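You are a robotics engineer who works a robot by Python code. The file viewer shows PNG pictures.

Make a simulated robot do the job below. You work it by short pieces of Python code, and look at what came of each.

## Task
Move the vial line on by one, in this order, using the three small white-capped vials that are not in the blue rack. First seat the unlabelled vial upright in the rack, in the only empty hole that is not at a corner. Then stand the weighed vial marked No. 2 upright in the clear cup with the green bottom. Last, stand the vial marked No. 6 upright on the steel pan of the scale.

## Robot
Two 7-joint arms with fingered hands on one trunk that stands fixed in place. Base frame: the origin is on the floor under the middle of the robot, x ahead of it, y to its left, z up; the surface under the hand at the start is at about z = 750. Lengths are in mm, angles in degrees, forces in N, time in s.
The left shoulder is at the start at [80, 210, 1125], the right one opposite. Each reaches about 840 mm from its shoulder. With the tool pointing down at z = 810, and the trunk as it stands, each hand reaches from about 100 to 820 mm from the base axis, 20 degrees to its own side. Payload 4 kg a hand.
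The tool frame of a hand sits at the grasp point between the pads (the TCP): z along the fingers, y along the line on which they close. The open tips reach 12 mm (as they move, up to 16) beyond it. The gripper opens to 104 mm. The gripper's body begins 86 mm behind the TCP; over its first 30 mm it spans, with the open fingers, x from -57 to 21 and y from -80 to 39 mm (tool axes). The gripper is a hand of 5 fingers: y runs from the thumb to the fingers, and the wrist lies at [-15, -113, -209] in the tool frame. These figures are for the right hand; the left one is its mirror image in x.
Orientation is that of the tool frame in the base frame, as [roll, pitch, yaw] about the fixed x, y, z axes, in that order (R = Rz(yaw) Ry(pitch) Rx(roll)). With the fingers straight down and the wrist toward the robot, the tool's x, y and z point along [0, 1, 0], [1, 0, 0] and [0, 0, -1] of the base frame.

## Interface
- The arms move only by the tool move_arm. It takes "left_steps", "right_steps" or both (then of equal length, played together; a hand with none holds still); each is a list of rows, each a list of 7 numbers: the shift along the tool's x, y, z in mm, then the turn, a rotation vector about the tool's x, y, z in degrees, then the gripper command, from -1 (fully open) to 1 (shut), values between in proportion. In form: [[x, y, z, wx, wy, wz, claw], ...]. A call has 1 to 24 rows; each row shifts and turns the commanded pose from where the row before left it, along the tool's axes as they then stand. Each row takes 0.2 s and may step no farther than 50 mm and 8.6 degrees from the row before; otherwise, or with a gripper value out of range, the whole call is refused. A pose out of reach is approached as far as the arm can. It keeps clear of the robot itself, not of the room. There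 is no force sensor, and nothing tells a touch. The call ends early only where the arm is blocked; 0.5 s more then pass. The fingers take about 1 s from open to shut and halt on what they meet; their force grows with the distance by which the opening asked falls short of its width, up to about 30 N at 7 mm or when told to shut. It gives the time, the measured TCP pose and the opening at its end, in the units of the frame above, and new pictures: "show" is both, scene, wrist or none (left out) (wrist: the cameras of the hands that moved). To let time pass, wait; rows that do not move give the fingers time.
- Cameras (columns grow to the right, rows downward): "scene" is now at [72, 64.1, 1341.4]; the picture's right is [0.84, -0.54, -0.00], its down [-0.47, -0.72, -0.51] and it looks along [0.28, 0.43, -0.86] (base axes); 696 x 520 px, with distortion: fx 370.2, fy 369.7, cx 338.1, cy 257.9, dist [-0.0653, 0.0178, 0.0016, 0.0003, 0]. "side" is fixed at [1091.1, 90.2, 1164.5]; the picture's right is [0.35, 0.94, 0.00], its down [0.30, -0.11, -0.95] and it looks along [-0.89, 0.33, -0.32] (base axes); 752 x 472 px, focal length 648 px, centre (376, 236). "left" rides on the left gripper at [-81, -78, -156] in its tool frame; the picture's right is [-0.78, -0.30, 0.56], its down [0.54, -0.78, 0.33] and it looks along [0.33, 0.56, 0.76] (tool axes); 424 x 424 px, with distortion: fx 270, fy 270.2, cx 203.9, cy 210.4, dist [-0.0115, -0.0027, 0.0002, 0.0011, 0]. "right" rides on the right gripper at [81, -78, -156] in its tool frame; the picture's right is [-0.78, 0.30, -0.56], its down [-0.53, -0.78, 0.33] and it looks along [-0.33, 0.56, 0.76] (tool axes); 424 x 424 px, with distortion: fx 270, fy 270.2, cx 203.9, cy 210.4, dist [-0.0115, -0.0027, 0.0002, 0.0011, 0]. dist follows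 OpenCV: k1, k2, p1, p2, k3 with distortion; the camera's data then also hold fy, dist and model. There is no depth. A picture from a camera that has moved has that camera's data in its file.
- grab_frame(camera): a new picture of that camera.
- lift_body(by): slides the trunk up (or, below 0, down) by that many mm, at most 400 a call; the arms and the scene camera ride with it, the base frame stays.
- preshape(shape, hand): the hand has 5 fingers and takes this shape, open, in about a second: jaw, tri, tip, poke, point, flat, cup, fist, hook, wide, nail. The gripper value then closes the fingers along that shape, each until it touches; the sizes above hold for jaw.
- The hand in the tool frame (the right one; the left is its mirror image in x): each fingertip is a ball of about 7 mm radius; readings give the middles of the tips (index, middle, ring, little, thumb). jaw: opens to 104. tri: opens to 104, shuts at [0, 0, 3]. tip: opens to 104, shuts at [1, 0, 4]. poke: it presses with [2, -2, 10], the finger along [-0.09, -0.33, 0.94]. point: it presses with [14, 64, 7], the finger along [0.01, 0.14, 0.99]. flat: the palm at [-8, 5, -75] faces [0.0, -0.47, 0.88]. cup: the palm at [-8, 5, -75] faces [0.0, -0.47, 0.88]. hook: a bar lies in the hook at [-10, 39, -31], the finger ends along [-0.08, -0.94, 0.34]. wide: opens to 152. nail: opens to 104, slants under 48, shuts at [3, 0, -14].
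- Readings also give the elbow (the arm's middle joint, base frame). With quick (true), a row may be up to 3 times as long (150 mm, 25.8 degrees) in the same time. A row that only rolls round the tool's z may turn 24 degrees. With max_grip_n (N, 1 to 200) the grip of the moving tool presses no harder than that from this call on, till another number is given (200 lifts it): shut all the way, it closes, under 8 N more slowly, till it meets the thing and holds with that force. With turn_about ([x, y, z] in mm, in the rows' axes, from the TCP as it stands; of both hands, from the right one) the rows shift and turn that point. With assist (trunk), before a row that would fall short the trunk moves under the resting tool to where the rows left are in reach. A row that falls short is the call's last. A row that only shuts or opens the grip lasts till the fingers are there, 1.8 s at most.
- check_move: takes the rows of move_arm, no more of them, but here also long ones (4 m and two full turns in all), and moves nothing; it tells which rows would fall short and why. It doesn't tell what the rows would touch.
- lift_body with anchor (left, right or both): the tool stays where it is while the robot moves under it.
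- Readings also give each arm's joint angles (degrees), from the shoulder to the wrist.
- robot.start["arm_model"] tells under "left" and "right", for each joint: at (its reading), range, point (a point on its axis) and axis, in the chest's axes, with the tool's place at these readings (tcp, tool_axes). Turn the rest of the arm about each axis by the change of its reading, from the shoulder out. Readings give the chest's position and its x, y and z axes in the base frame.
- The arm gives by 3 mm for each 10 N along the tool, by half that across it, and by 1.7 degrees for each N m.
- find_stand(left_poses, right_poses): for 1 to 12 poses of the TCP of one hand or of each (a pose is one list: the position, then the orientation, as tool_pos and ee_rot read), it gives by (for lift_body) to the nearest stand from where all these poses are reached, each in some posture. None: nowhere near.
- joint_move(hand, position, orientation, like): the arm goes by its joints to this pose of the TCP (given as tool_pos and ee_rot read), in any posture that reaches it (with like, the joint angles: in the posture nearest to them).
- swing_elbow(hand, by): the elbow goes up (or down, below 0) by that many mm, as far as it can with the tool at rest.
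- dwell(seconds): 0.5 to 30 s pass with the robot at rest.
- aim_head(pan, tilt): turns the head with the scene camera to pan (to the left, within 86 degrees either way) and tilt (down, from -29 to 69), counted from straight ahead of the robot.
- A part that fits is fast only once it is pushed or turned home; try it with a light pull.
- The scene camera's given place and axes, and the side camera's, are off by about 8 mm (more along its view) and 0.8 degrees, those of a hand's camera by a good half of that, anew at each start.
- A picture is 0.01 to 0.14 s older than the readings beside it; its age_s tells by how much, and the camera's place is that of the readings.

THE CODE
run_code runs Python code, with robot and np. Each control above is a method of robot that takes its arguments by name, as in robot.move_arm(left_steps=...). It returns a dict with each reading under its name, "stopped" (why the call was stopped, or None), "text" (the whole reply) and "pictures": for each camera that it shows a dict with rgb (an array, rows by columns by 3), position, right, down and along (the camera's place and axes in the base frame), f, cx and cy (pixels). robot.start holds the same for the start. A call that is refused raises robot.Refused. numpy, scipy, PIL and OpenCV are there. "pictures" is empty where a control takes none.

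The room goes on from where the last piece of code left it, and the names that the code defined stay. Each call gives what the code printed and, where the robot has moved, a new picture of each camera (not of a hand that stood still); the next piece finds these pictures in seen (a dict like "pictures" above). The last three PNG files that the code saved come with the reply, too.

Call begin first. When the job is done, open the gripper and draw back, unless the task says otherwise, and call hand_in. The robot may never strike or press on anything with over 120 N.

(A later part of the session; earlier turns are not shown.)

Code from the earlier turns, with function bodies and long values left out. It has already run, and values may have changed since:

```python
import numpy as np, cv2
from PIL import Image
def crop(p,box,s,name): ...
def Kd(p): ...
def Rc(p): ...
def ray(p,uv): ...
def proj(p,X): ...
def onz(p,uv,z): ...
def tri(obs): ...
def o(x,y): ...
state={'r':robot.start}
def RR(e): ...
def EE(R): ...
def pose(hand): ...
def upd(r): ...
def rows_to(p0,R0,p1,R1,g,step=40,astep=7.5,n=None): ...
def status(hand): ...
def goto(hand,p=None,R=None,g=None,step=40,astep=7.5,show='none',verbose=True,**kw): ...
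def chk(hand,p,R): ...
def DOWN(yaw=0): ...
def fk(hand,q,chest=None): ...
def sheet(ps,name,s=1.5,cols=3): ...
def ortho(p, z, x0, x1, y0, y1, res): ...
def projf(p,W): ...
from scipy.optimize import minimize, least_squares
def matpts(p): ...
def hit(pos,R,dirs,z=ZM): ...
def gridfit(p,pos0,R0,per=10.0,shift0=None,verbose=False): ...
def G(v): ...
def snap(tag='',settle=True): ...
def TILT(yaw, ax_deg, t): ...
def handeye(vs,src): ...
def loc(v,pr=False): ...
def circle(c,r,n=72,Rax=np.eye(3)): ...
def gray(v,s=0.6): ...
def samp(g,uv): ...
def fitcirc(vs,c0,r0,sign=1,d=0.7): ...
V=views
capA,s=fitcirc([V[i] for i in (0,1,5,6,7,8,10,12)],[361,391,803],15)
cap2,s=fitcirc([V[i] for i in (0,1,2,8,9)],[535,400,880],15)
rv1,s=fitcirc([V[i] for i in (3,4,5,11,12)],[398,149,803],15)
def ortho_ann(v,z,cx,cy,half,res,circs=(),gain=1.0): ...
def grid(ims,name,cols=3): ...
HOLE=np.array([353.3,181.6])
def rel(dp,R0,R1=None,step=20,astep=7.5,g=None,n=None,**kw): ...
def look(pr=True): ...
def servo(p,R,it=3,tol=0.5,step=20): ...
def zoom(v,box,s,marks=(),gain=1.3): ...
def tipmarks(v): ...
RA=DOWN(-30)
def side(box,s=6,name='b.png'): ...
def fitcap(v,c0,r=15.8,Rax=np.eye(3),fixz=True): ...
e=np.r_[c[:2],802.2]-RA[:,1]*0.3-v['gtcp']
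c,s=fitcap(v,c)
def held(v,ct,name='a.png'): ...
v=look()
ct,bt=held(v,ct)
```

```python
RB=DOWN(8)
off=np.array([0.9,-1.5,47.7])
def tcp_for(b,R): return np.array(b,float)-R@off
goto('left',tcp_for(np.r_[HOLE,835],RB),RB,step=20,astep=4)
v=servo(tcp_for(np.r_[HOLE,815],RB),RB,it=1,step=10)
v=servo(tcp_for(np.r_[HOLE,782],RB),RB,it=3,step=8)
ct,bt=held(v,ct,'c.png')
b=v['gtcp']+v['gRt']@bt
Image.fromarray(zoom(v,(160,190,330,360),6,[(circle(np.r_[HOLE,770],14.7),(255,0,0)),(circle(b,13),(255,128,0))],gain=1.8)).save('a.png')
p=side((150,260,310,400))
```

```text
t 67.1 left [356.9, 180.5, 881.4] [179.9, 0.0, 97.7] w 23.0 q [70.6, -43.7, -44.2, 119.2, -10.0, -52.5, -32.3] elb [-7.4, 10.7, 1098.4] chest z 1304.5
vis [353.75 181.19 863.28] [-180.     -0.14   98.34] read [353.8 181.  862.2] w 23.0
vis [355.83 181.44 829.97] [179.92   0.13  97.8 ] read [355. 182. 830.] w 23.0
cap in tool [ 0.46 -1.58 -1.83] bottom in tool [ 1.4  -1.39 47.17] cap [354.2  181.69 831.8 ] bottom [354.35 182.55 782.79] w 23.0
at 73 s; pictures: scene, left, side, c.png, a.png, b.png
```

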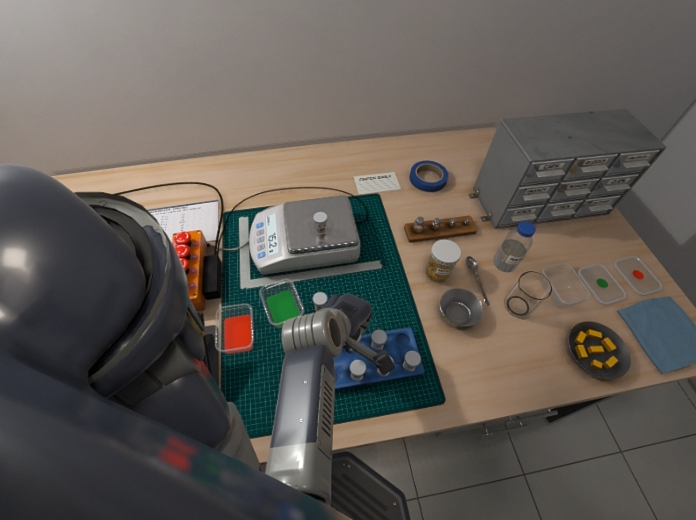

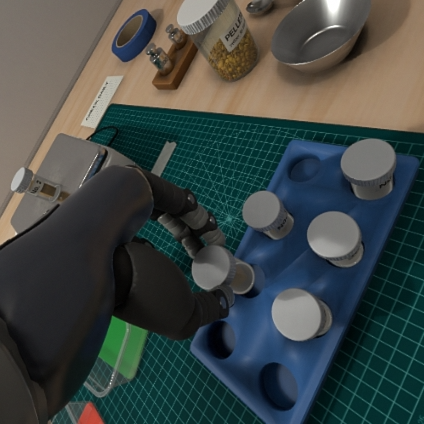

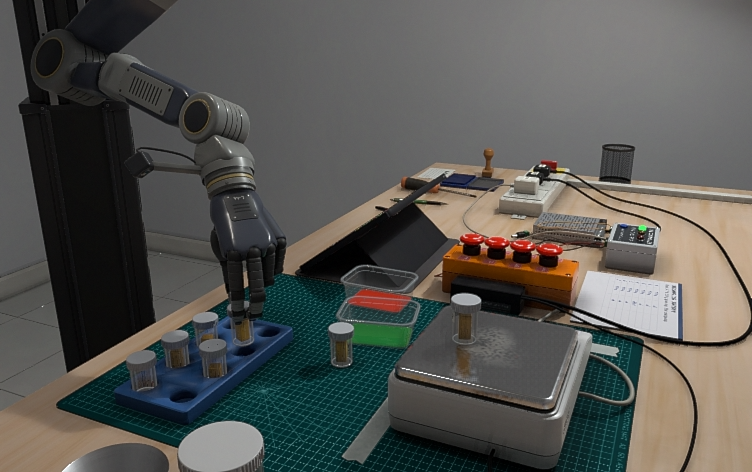

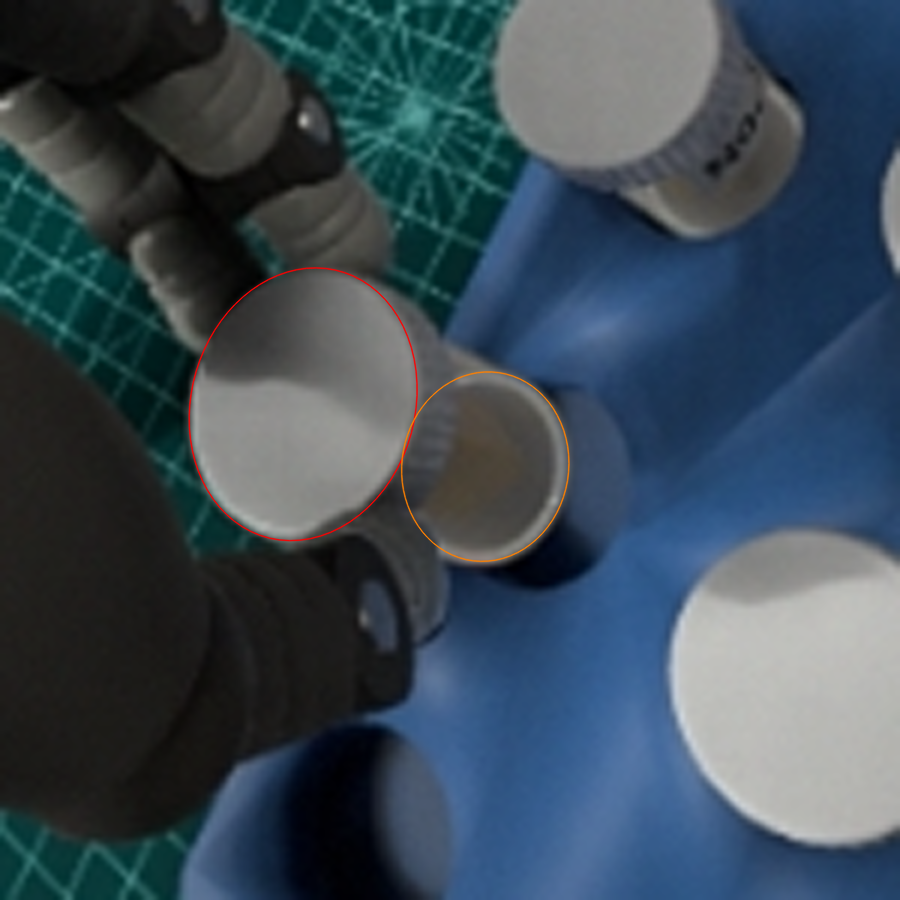

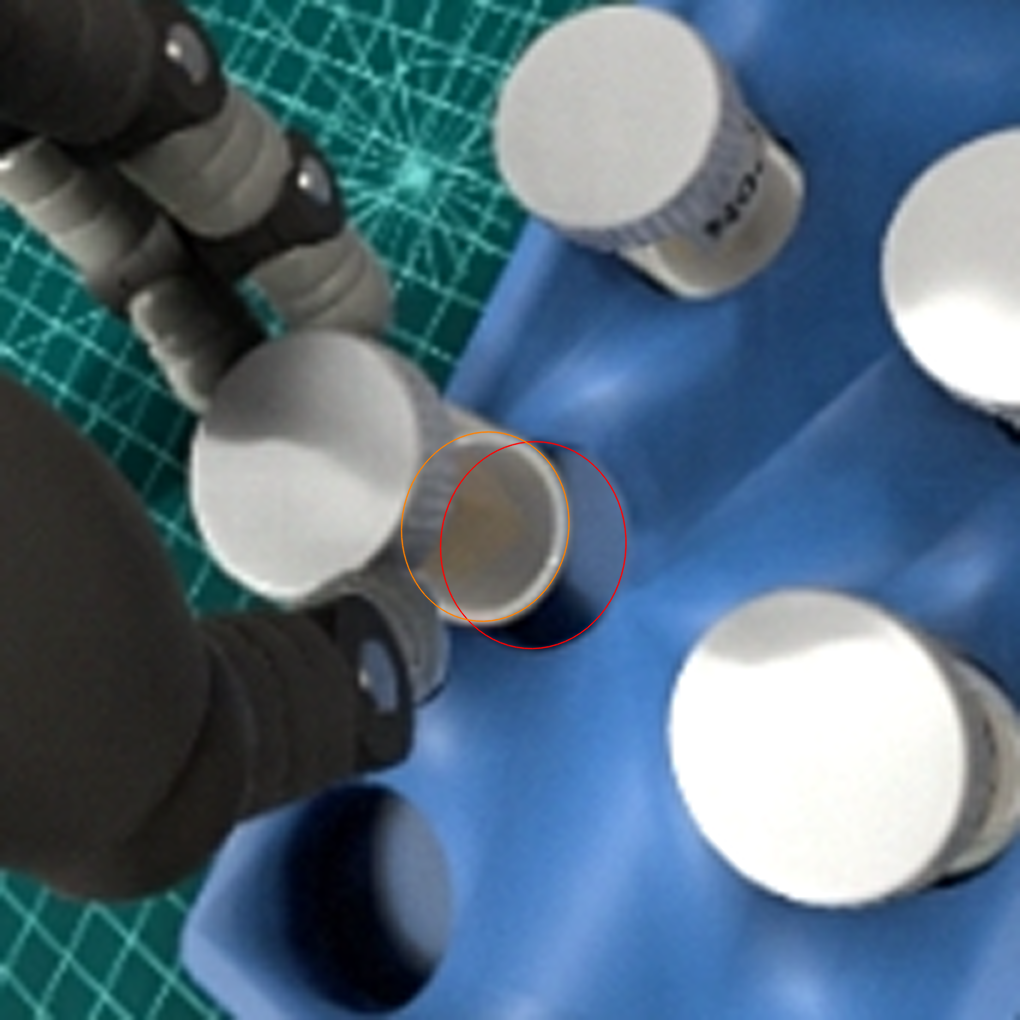

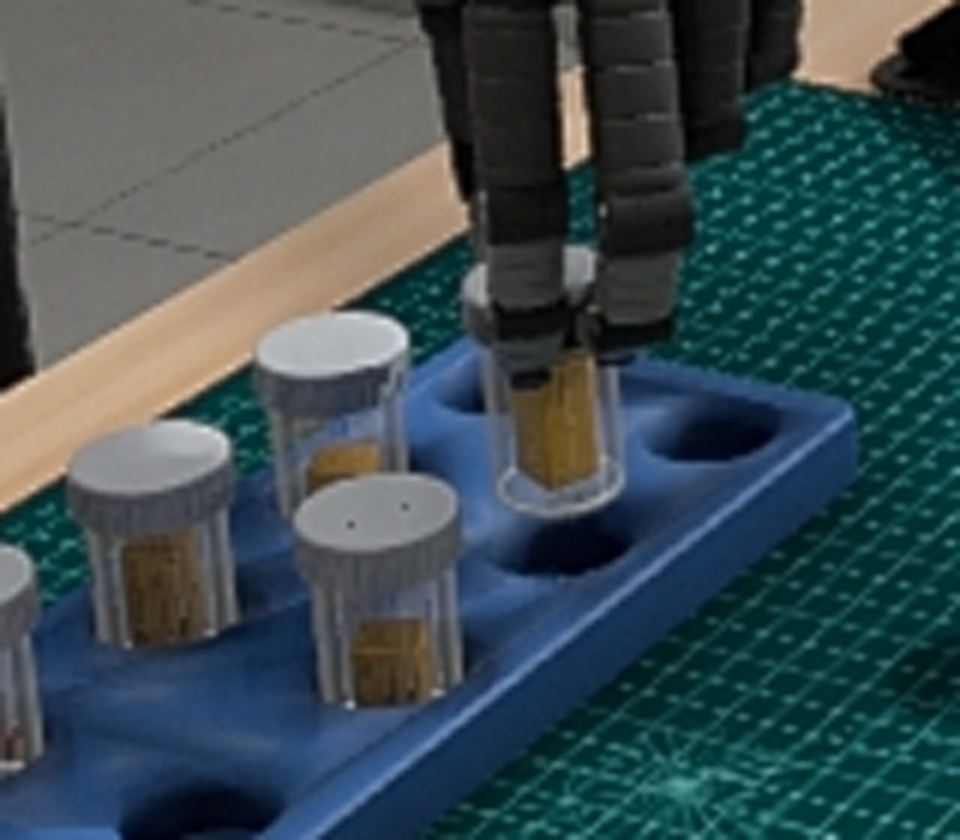

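```python
off=np.array([1.0,-1.5,47.6])
def step_to(b,v,R,gain=0.8,step=4):
    e=np.array(b,float)-(v['gtcp']+v['gRt']@off)
    r=rel([e[0]*gain,e[1]*gain,e[2]],v['gRt'],step=step)
    v=look(False); print('bottom',v['gtcp']+v['gRt']@off,'tcp',v['gtcp'],EE(v['gRt']),'read',v['tcp'],'w',state['r']['left_gripper_width'])
    return v
v=step_to(np.r_[HOLE,777],v,RB)
v=step_to(np.r_[HOLE,773],v,RB)
ct,bt=held(v,ct,'c.png')
b=v['gtcp']+v['gRt']@bt
Image.fromarray(zoom(v,(160,190,330,360),6,[(circle(np.r_[HOLE,770],14.7),(255,0,0))],gain=1.8)).save('c.png')
p=side((190,280,290,380),8)
```

```text
bottom [354.17 181.44 777.64] tcp [355.71 180.75 825.25] [179.91   0.12  97.8 ] read [354.9 180.3 825.2] w 23.0
bottom [352.95 181.95 772.7 ] tcp [354.49 181.24 820.31] [179.91   0.11  97.8 ] read [353.9 182.3 819.1] w 23.0
cap in tool [ 0.46 -1.56 -1.83] bottom in tool [ 1.45 -1.33 47.17] cap [352.88 181.49 822.13] bottom [353.06 182.42 773.13] w 23.0
at 76 s; pictures: scene, left, side, c.png, b.png
```

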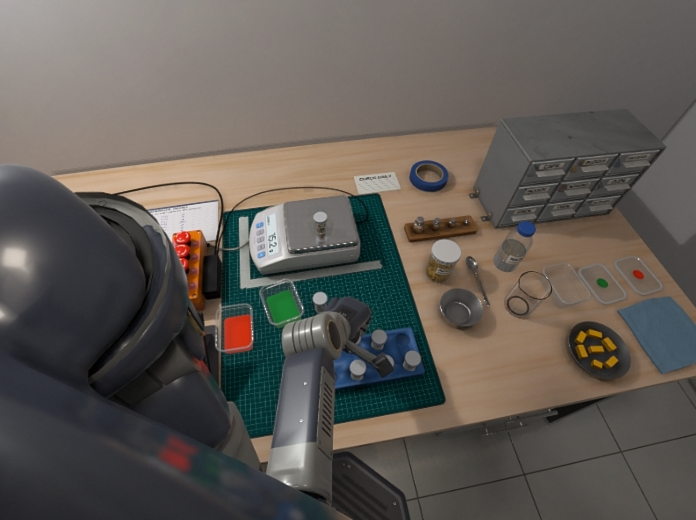

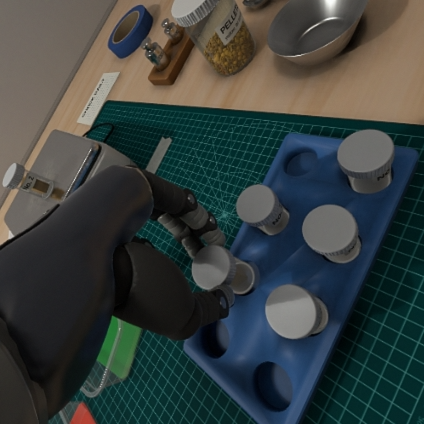

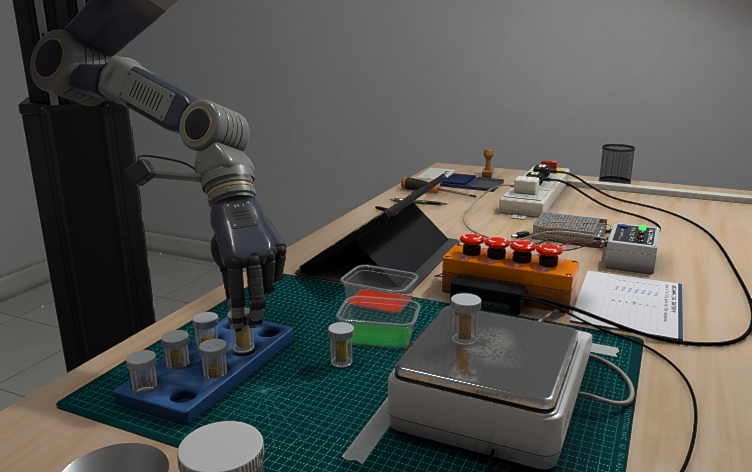

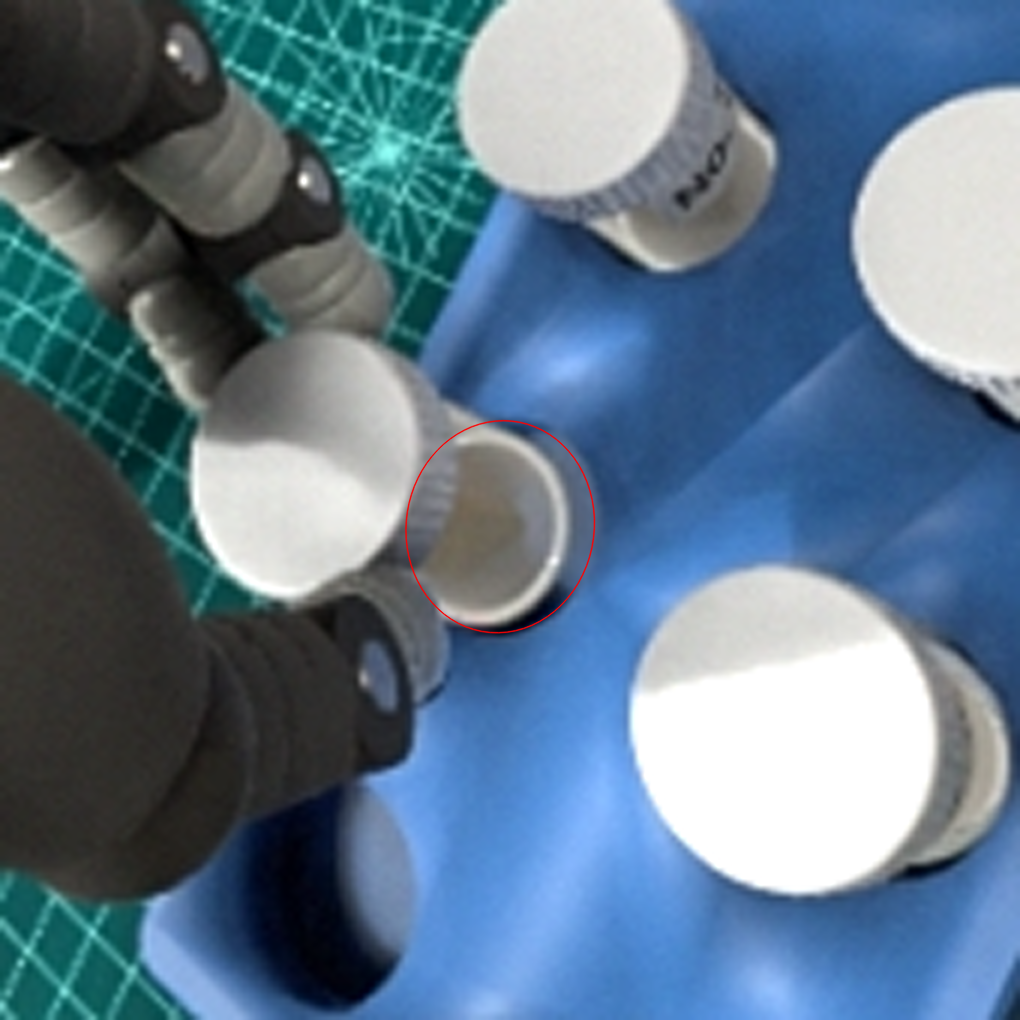

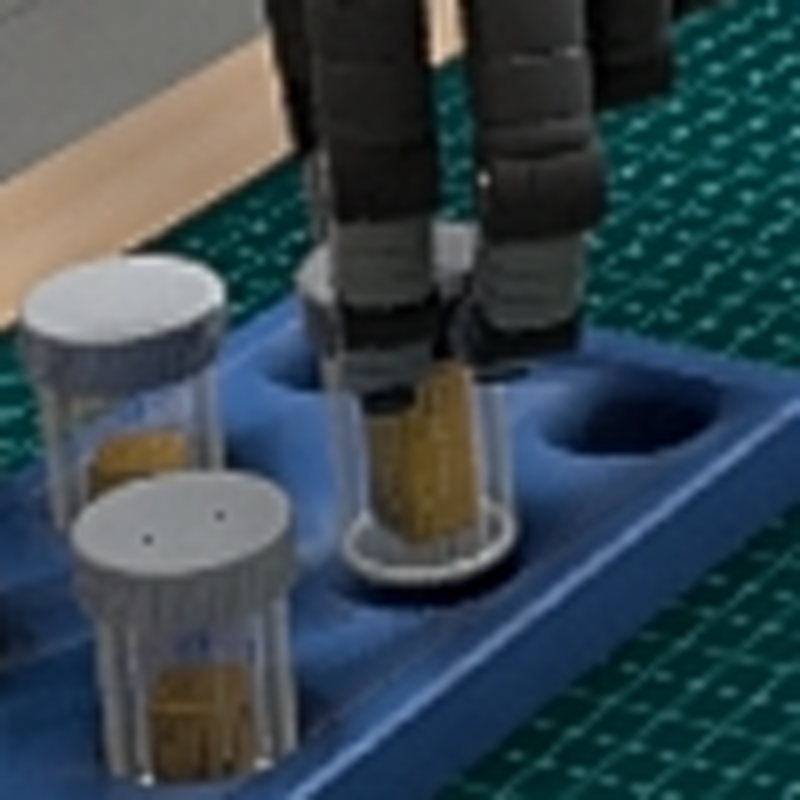

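```python
v=step_to(np.r_[HOLE+[0.2,-0.4],766.5],v,RB,step=2.5)
ct_,bt_=held(v,ct,'c.png')
p=side((190,280,290,380),8)
```

```text
bottom [353.16 181.23 766.61] tcp [354.69 180.53 814.22] [179.91   0.12  97.8 ] read [355.  181.2 813.5] w 23.0
cap in tool [ 0.44 -1.54 -1.83] bottom in tool [ 1.28 -1.38 47.17] cap [353.11 180.76 816.04] bottom [353.24 181.52 767.04] w 23.0
at 77 s; pictures: scene, left, side, c.png, b.png
```

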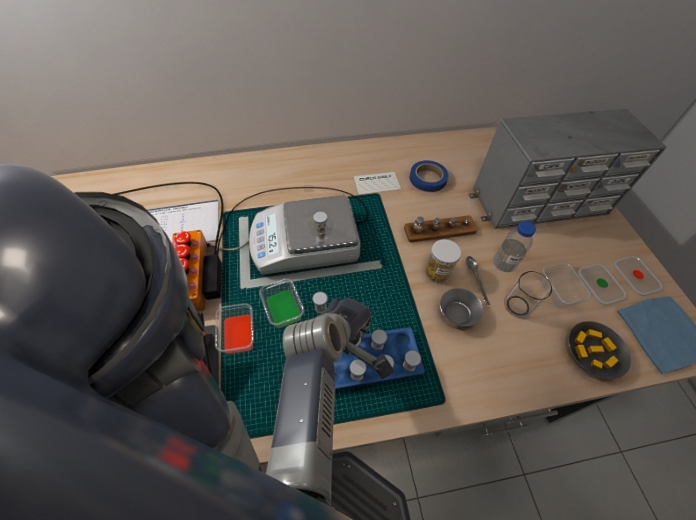

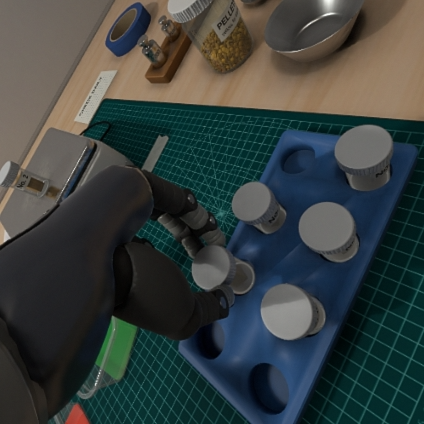

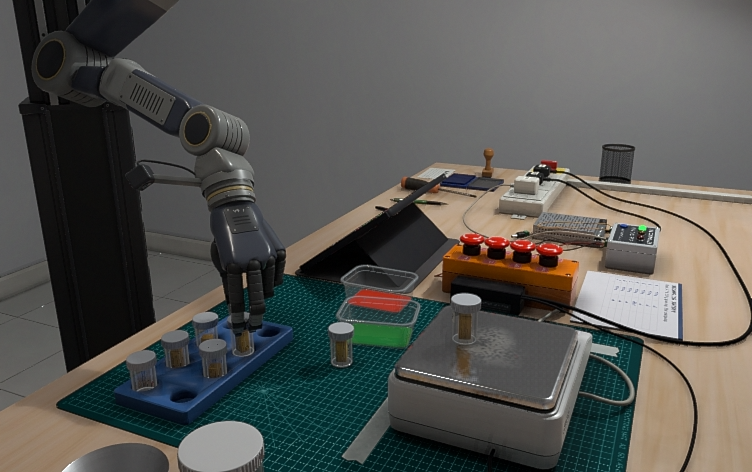

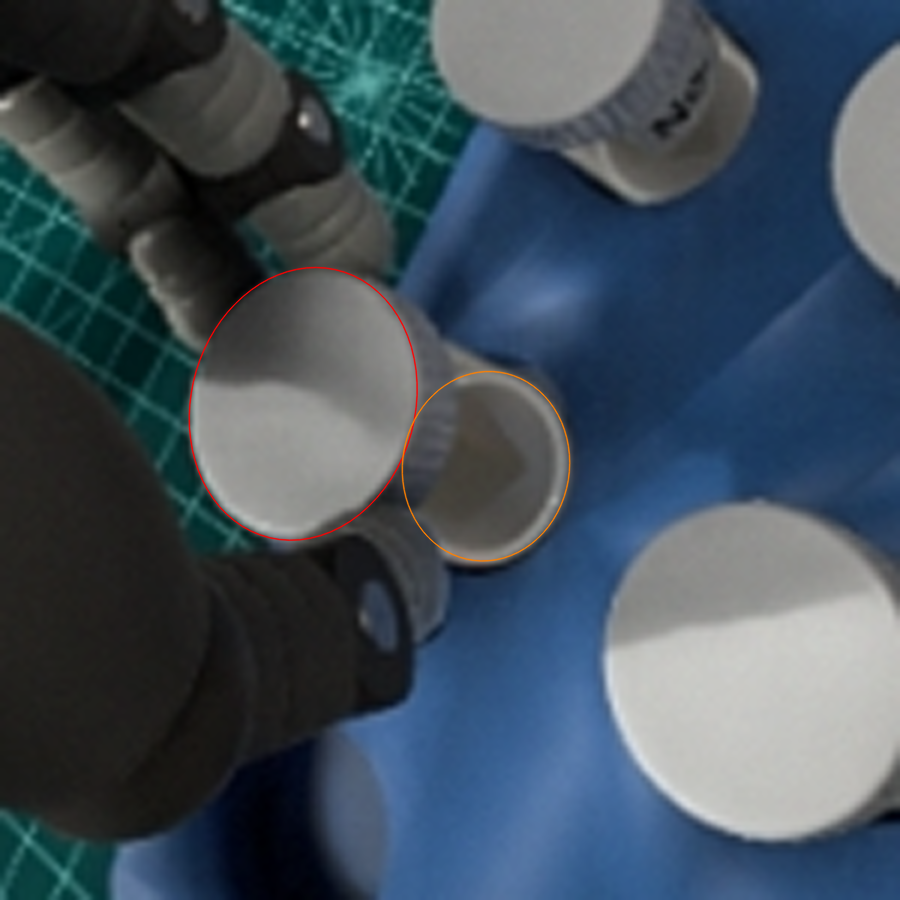

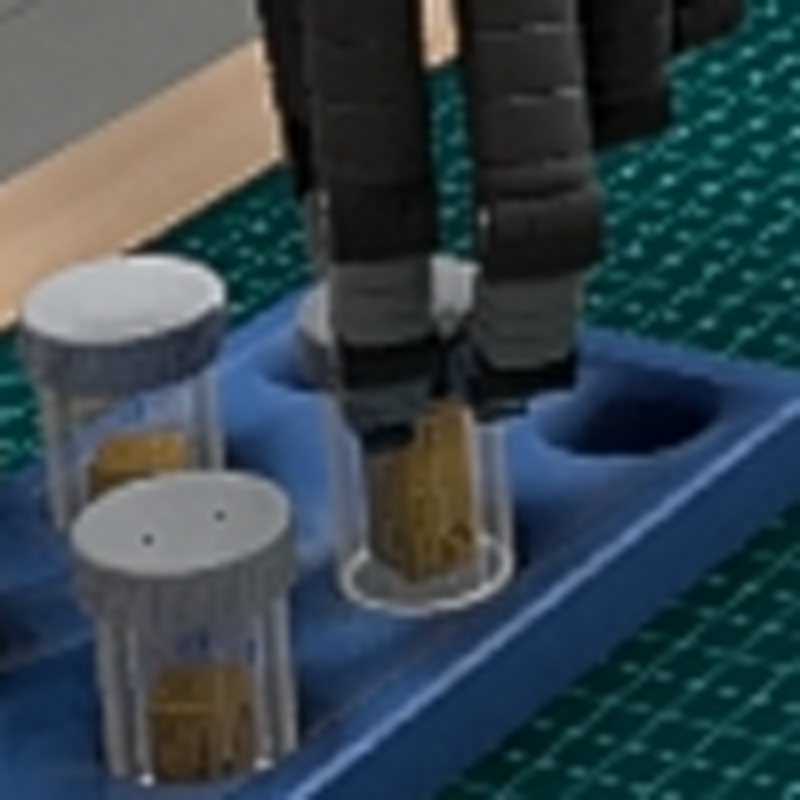

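```python
v=step_to(np.r_[HOLE+[0.2,0],760],v,RB,step=2.5)
ct_,bt_=held(v,ct,'c.png')
if np.linalg.norm(ct_-ct)<0.8:
    v=step_to(np.r_[HOLE+[0.2,0],756.2],v,RB,step=1.5)
    ct_,bt_=held(v,ct,'c.png')
p=side((190,280,290,380),8)
```

```text
bottom [353.03 182.11 760.56] tcp [354.55 181.4  808.17] [179.9    0.11  97.8 ] read [354.  181.1 808.4] w 22.7
cap in tool [ 0.8  -1.07 -1.83] bottom in tool [ 1.41 -1.21 47.17] cap [353.39 182.05 809.99] bottom [353.26 182.56 760.99] w 22.7
bottom [353.25 181.55 755.62] tcp [354.75 180.85 803.22] [179.88   0.12  97.8 ] read [354.5 180.3 802.8] w 23.1
cap in tool [ 1.15 -1.17 -1.83] bottom in tool [ 3.4   2.58 47.17] cap [353.43 181.83 805.05] bottom [356.96 184.48 756.05] w 23.1
at 80 s; pictures: scene, left, side, c.png, b.png
```

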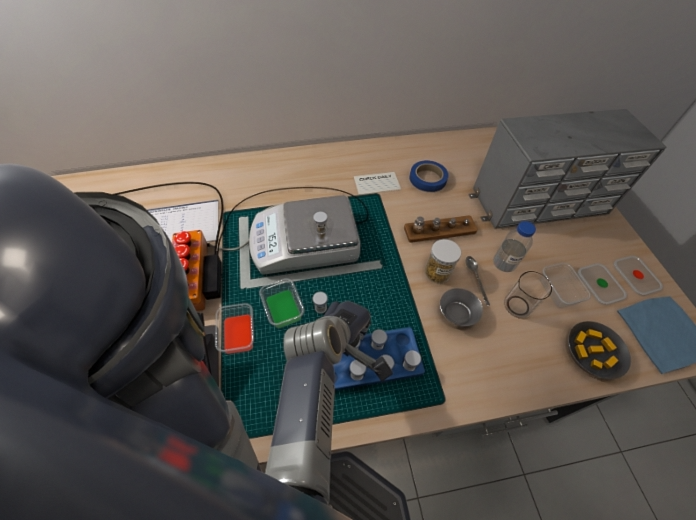

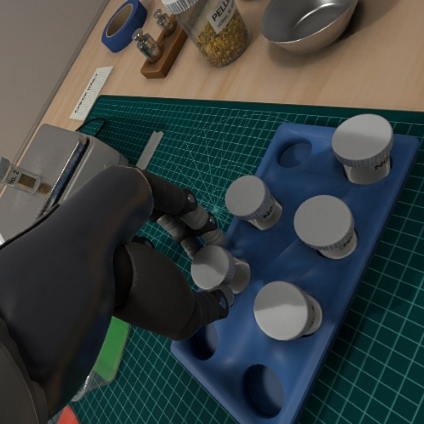

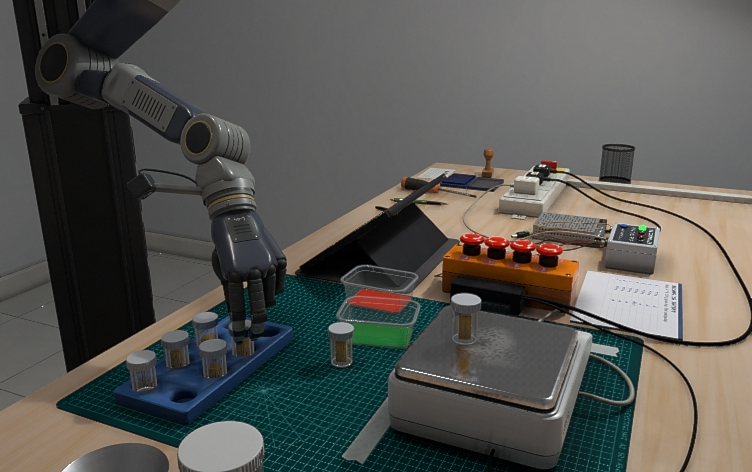

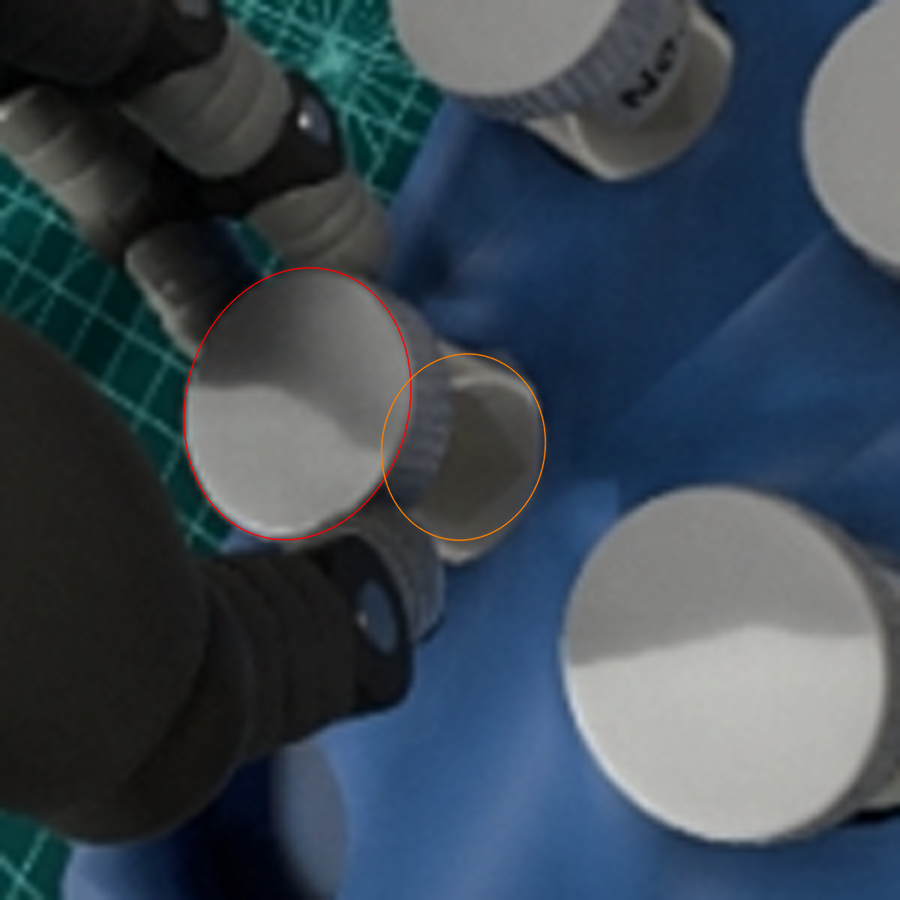

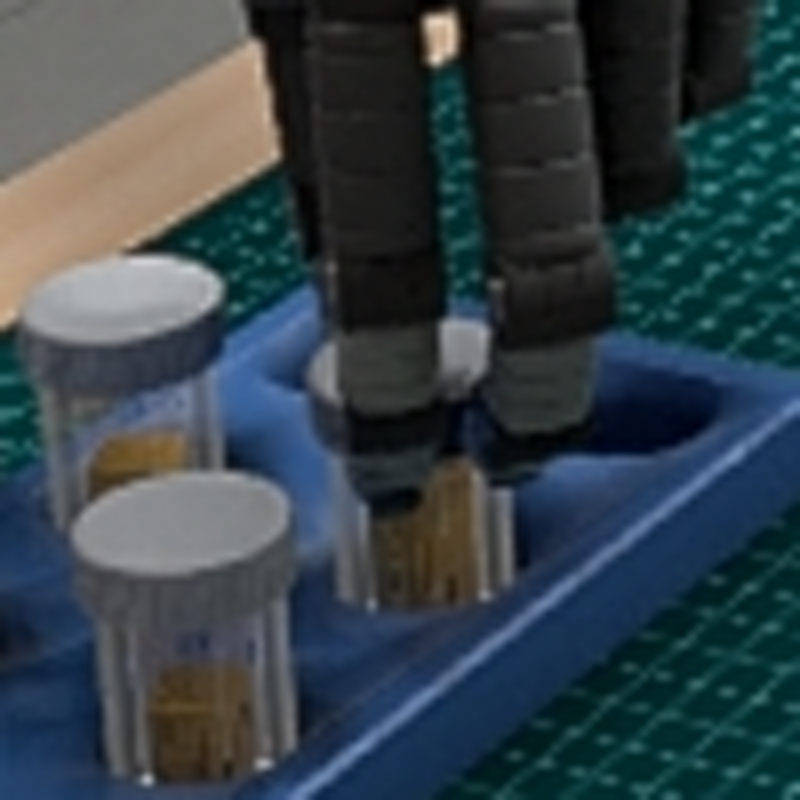

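```python
r=rel([0,0,0],RB,g=0.16)
v=look(); print(state['r']['left_gripper_width'])
assert state['r']['left_gripper_width']>38
r=rel([0,0,24],v['gRt'],step=6)
v1=look()
r=rel([0,0,60],v['gRt'],step=20)
v2=look()
goto('left',[370,270,900],DOWN(-20),step=30,astep=6)
v3=look()
print(fitcirc([v1,v2,v3],np.r_[HOLE,806],15.8))
print(fitcirc([v1,v2,v3],rv1[:3],15.8),rv1)
p=side((110,290,310,430),5)
```

```text
grid score 0.89 tcp vis [354.89 180.88 802.33] [179.91   0.12  97.8 ] read [354.9 181.3 801.5] camread [354.94 181.76 802.22]
43.4
grid score 0.95 tcp vis [354.94 180.66 826.14] [179.92   0.13  97.8 ] read [354.3 180.6 825.1] camread [356.1  180.79 823.23]
grid score 1.04 tcp vis [354.38 181.42 885.4 ] [179.94   0.13  97.8 ] read [355.  182.7 885.3] camread [355.   181.   883.84]
t 87.1 left [368.8, 268.5, 901.5] [-179.5, -0.1, 70.0] w 43.4 q [76.1, -11.9, -39.1, 114.5, 23.3, -85.1, -56.7] elb [50.4, 137.6, 1018.2] chest z 1305.2
grid score 1.09 tcp vis [369.95 269.52 901.26] [-179.6    -0.21   70.15] read [369.  268.6 901.5] camread [369.89 269.59 899.99]
(array([353.01, 181.37, 805.68,  15.89]), np.float64(0.7816152572631836))
(array([393.01, 141.82, 805.64,  15.9 ]), np.float64(0.7018054127693176)) [392.88 141.92 806.01  15.89]
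at 88 s; pictures: scene, left, side, b.png
```

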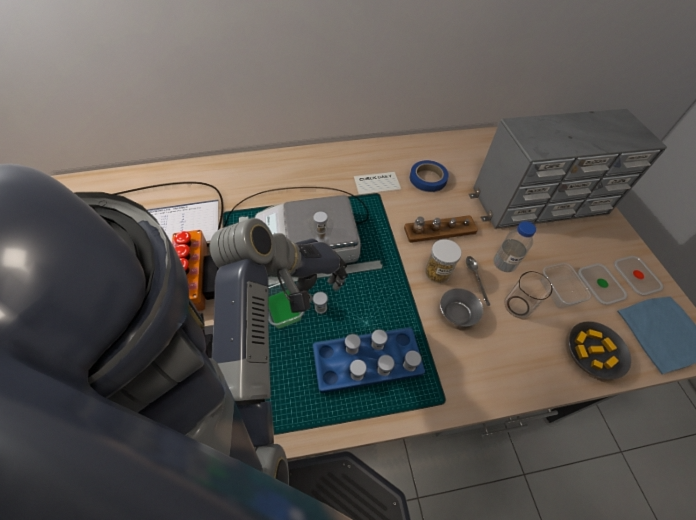

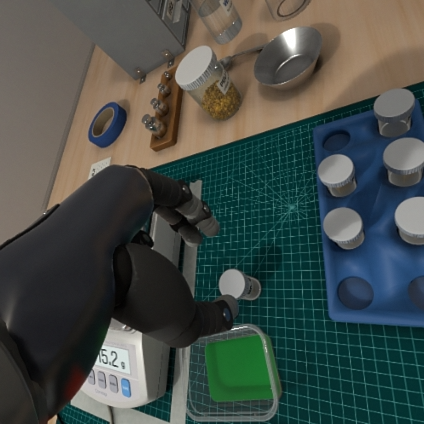

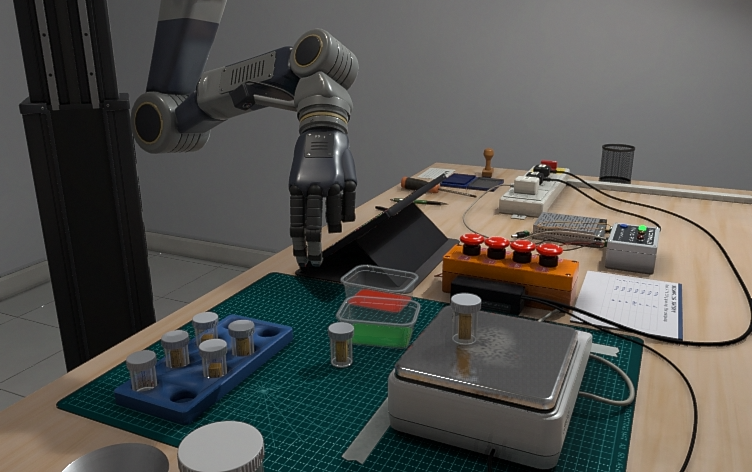

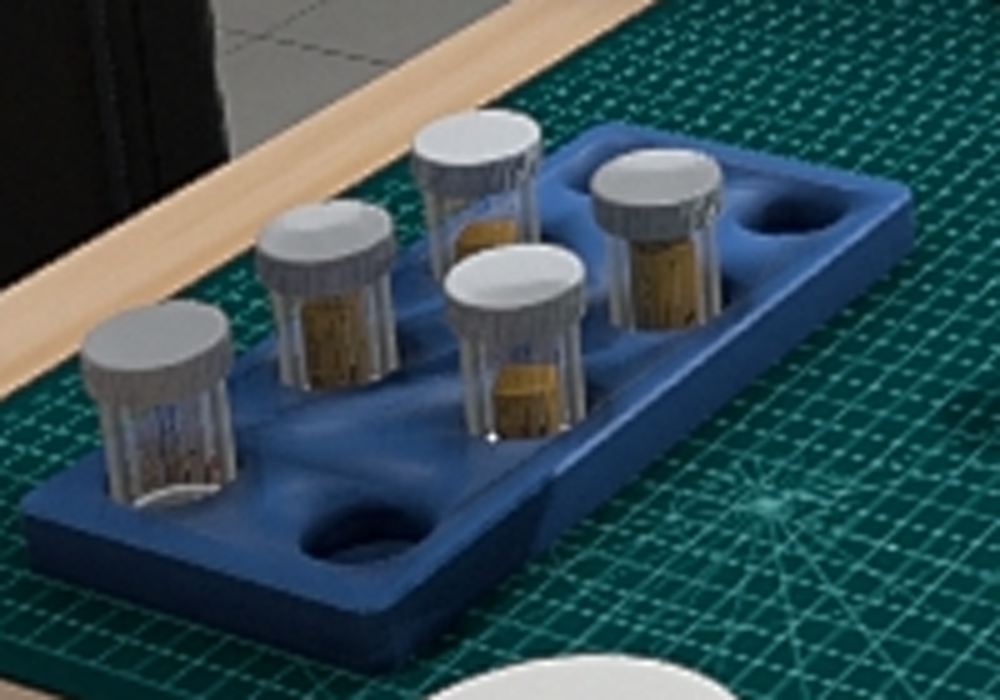

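```python
RC=DOWN(35)
goto('left',[370,370,915],DOWN(0),step=30,astep=6,g=0.0)
vc=look()
goto('left',[440,380,945],DOWN(20),step=30,astep=6)
va=look()
p2=np.r_[cap2[:2],0]+RC[:,1]*1.0
goto('left',p2+[0,0,945],RC,step=30,astep=6)
vb=look()
v=servo(p2+[0,0,905],RC,it=2,step=10)
c,s=fitcirc([V[i] for i in (0,1,2,8,9)]+[va,vb,v],cap2[:3],15.8); print(c,s); cap2=c
Image.fromarray(zoom(v,(130,160,350,380),4,tipmarks(v)+[(circle(cap2[:3],15.8),(255,0,0))])).save('a.png')
grid([ortho_ann(vc,791,345,365,70,0.25,[((345,365),2)],1.6),ortho_ann(vc,754,345,365,70,0.25,[((345,365),2)],1.6),ortho_ann(va,832,545,400,105,0.375,[(cap2[:2],13)],1.6)],'b.png')
```

```text
t 89.0 left [371.6, 371.0, 914.5] [179.6, 0.0, 90.0] w 50.5 q [80.2, -2.1, -33.9, 111.0, 25.3, -82.3, -43.9] elb [64.5, 185.6, 1005.0] chest z 1305.6
grid score 1.11 tcp vis [371.62 370.78 914.43] [179.64   0.02  90.  ] read [371.6 371.  914.3] camread [372.21 369.58 914.05]
t 90.9 left [437.9, 379.4, 945.4] [-179.8, 0.1, 110.0] w 50.4 q [70.5, 11.5, -44.6, 107.7, 10.6, -78.8, -2.3] elb [80.7, 260.7, 1007.6] chest z 1305.7
grid score 1.14 tcp vis [439.7  379.61 945.7 ] [-179.81    0.07  109.9 ] read [438.4 379.6 945.2] camread [439.62 379.69 944.53]
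t 93.2 left [534.1, 396.3, 944.8] [179.9, -0.1, 125.3] w 50.4 q [52.5, 30.1, -44.5, 88.4, 3.3, -77.0, 29.5] elb [152.5, 328.9, 1038.9] chest z 1304.4
grid score 1.13 tcp vis [533.95 396.41 945.46] [179.87  -0.23 125.15] read [534.  396.3 945.1] camread [533.85 396.61 945.25]
vis [532.53 396.81 904.88] [-179.95   -0.1   124.85] read [532.2 396.6 904.8] w 50.4
[532.17 395.74 881.58  15.65] 0.40285468101501465
at 97 s; pictures: scene, left, side, a.png, b.png
```

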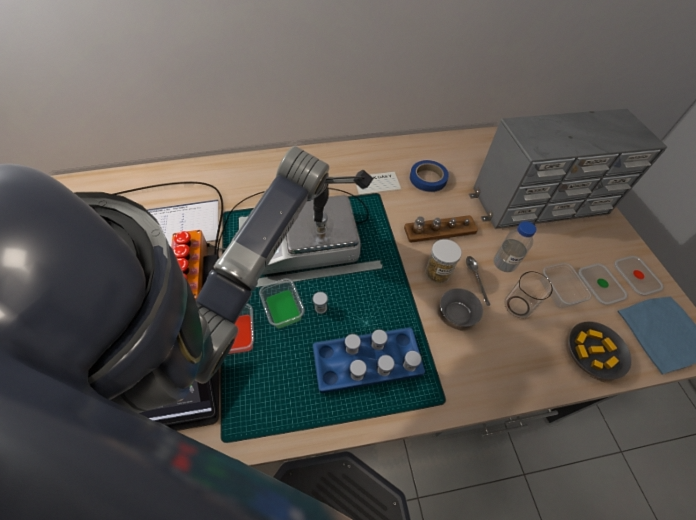

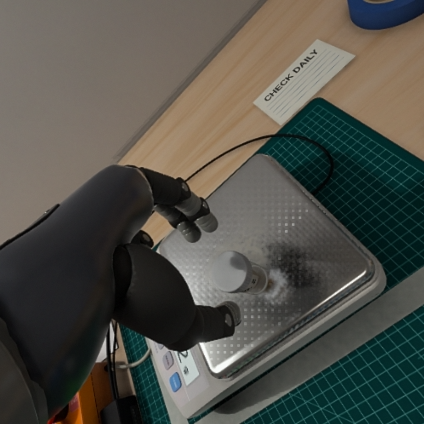

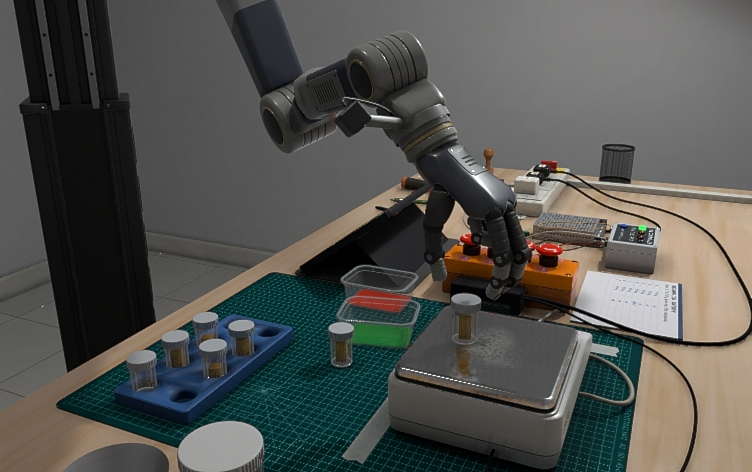

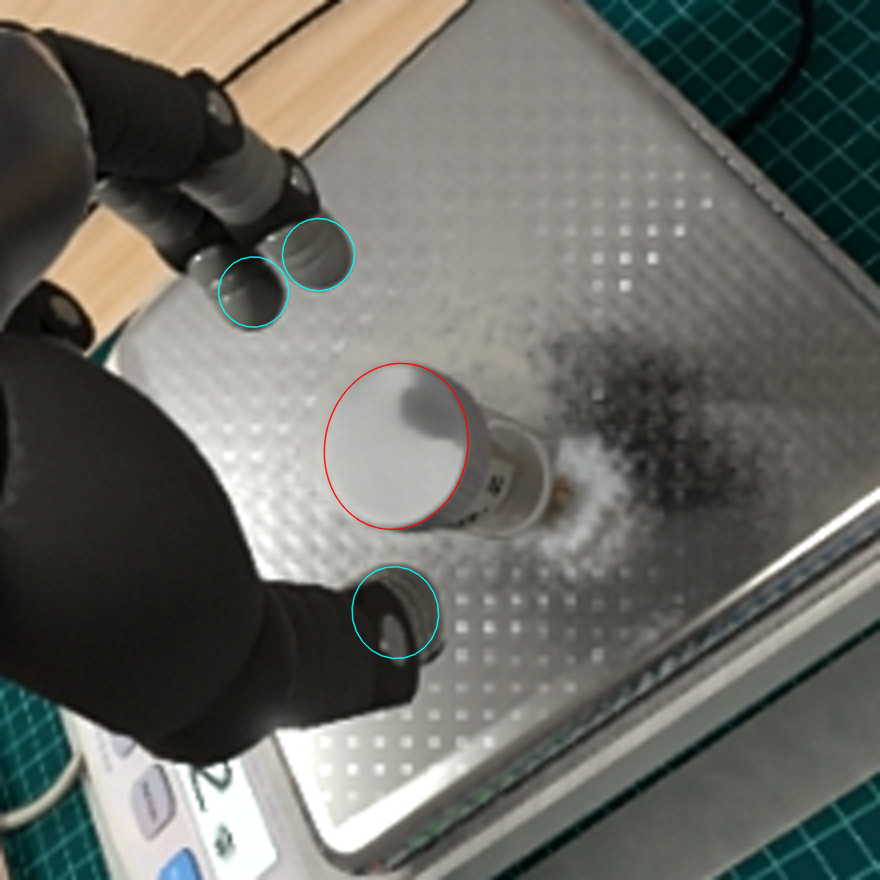

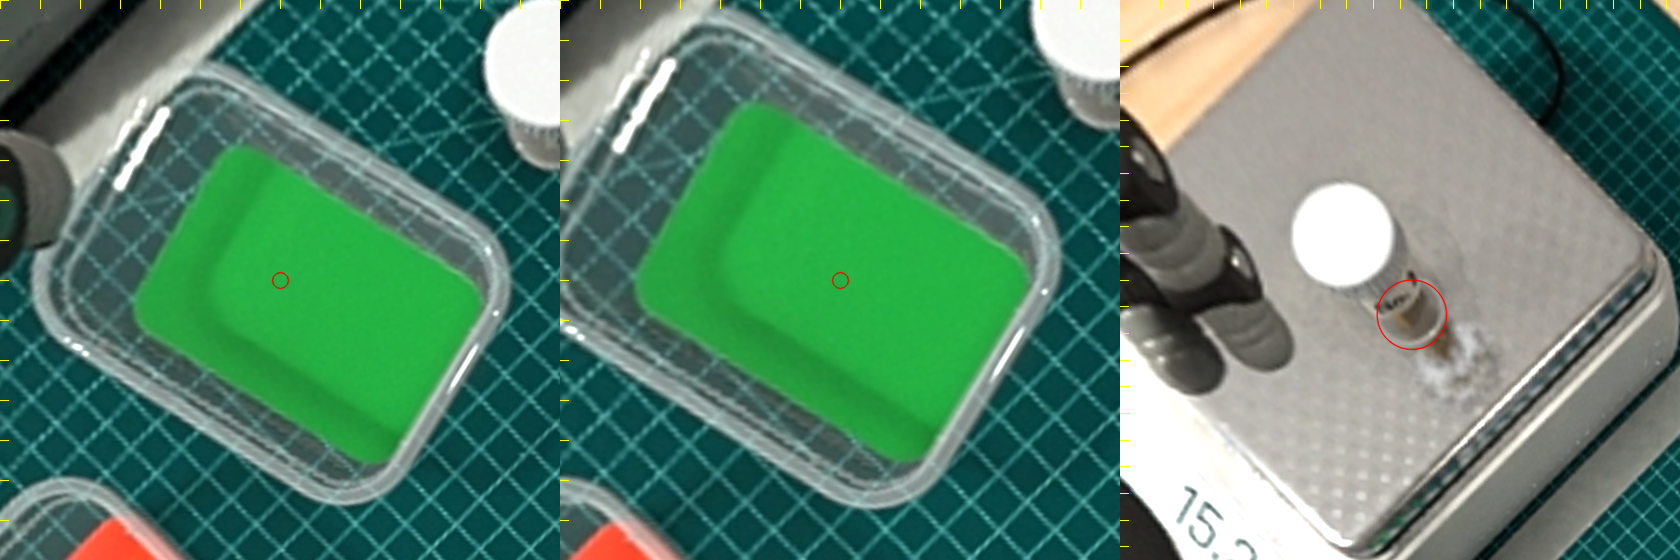

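```python
CUP=np.array([344.5,366.9])
p2=np.r_[cap2[:2],0]+RC[:,1]*0.8
v=servo(p2+[0,0,887],RC,it=1,step=6)
v=servo(p2+[0,0,880],RC,it=2,step=4,tol=0.8)
assert np.linalg.norm(v['gtcp']-(p2+[0,0,880]))<1.6
r=rel([0,0,0],RC,g=0.22)
r=rel([0,0,0],RC,g=1.0,max_grip_n=6)
v=look(); print(state['r']['left_gripper_width'],state['r']['left_fingertips'])
ct=v['gRt'].T@(cap2[:3]-v['gtcp'])
ct,bt=held(v,ct,'a.png')
p=side((410,250,530,370),7)
```

```text
vis [532.71 396.44 885.89] [-179.94   -0.11  124.85] read [532.2 395.9 885.3] w 50.4
vis [533.16 396.75 880.18] [-179.91    0.36  125.35] read [533.6 396.1 880.4] w 50.4
grid score 1.06 tcp vis [533.15 396.8  880.1 ] [-179.9     0.35  125.35] read [533.5 396.2 880.4] camread [532.65 396.65 879.79]
24.8 [[-8.7, 18.7, 3.6], [7.4, 17.3, 3.7], [25.0, -6.0, -62.3], [36.1, -8.4, -67.8], [-0.1, -21.2, 3.2]]
cap in tool [ 6.94 -0.51 -1.48] bottom in tool [ 7.49 -6.93 47.52] cap [528.71 402.17 881.53] bottom [523.26 398.61 832.54] w 24.8
at 105 s; pictures: scene, left, side, a.png, b.png
```

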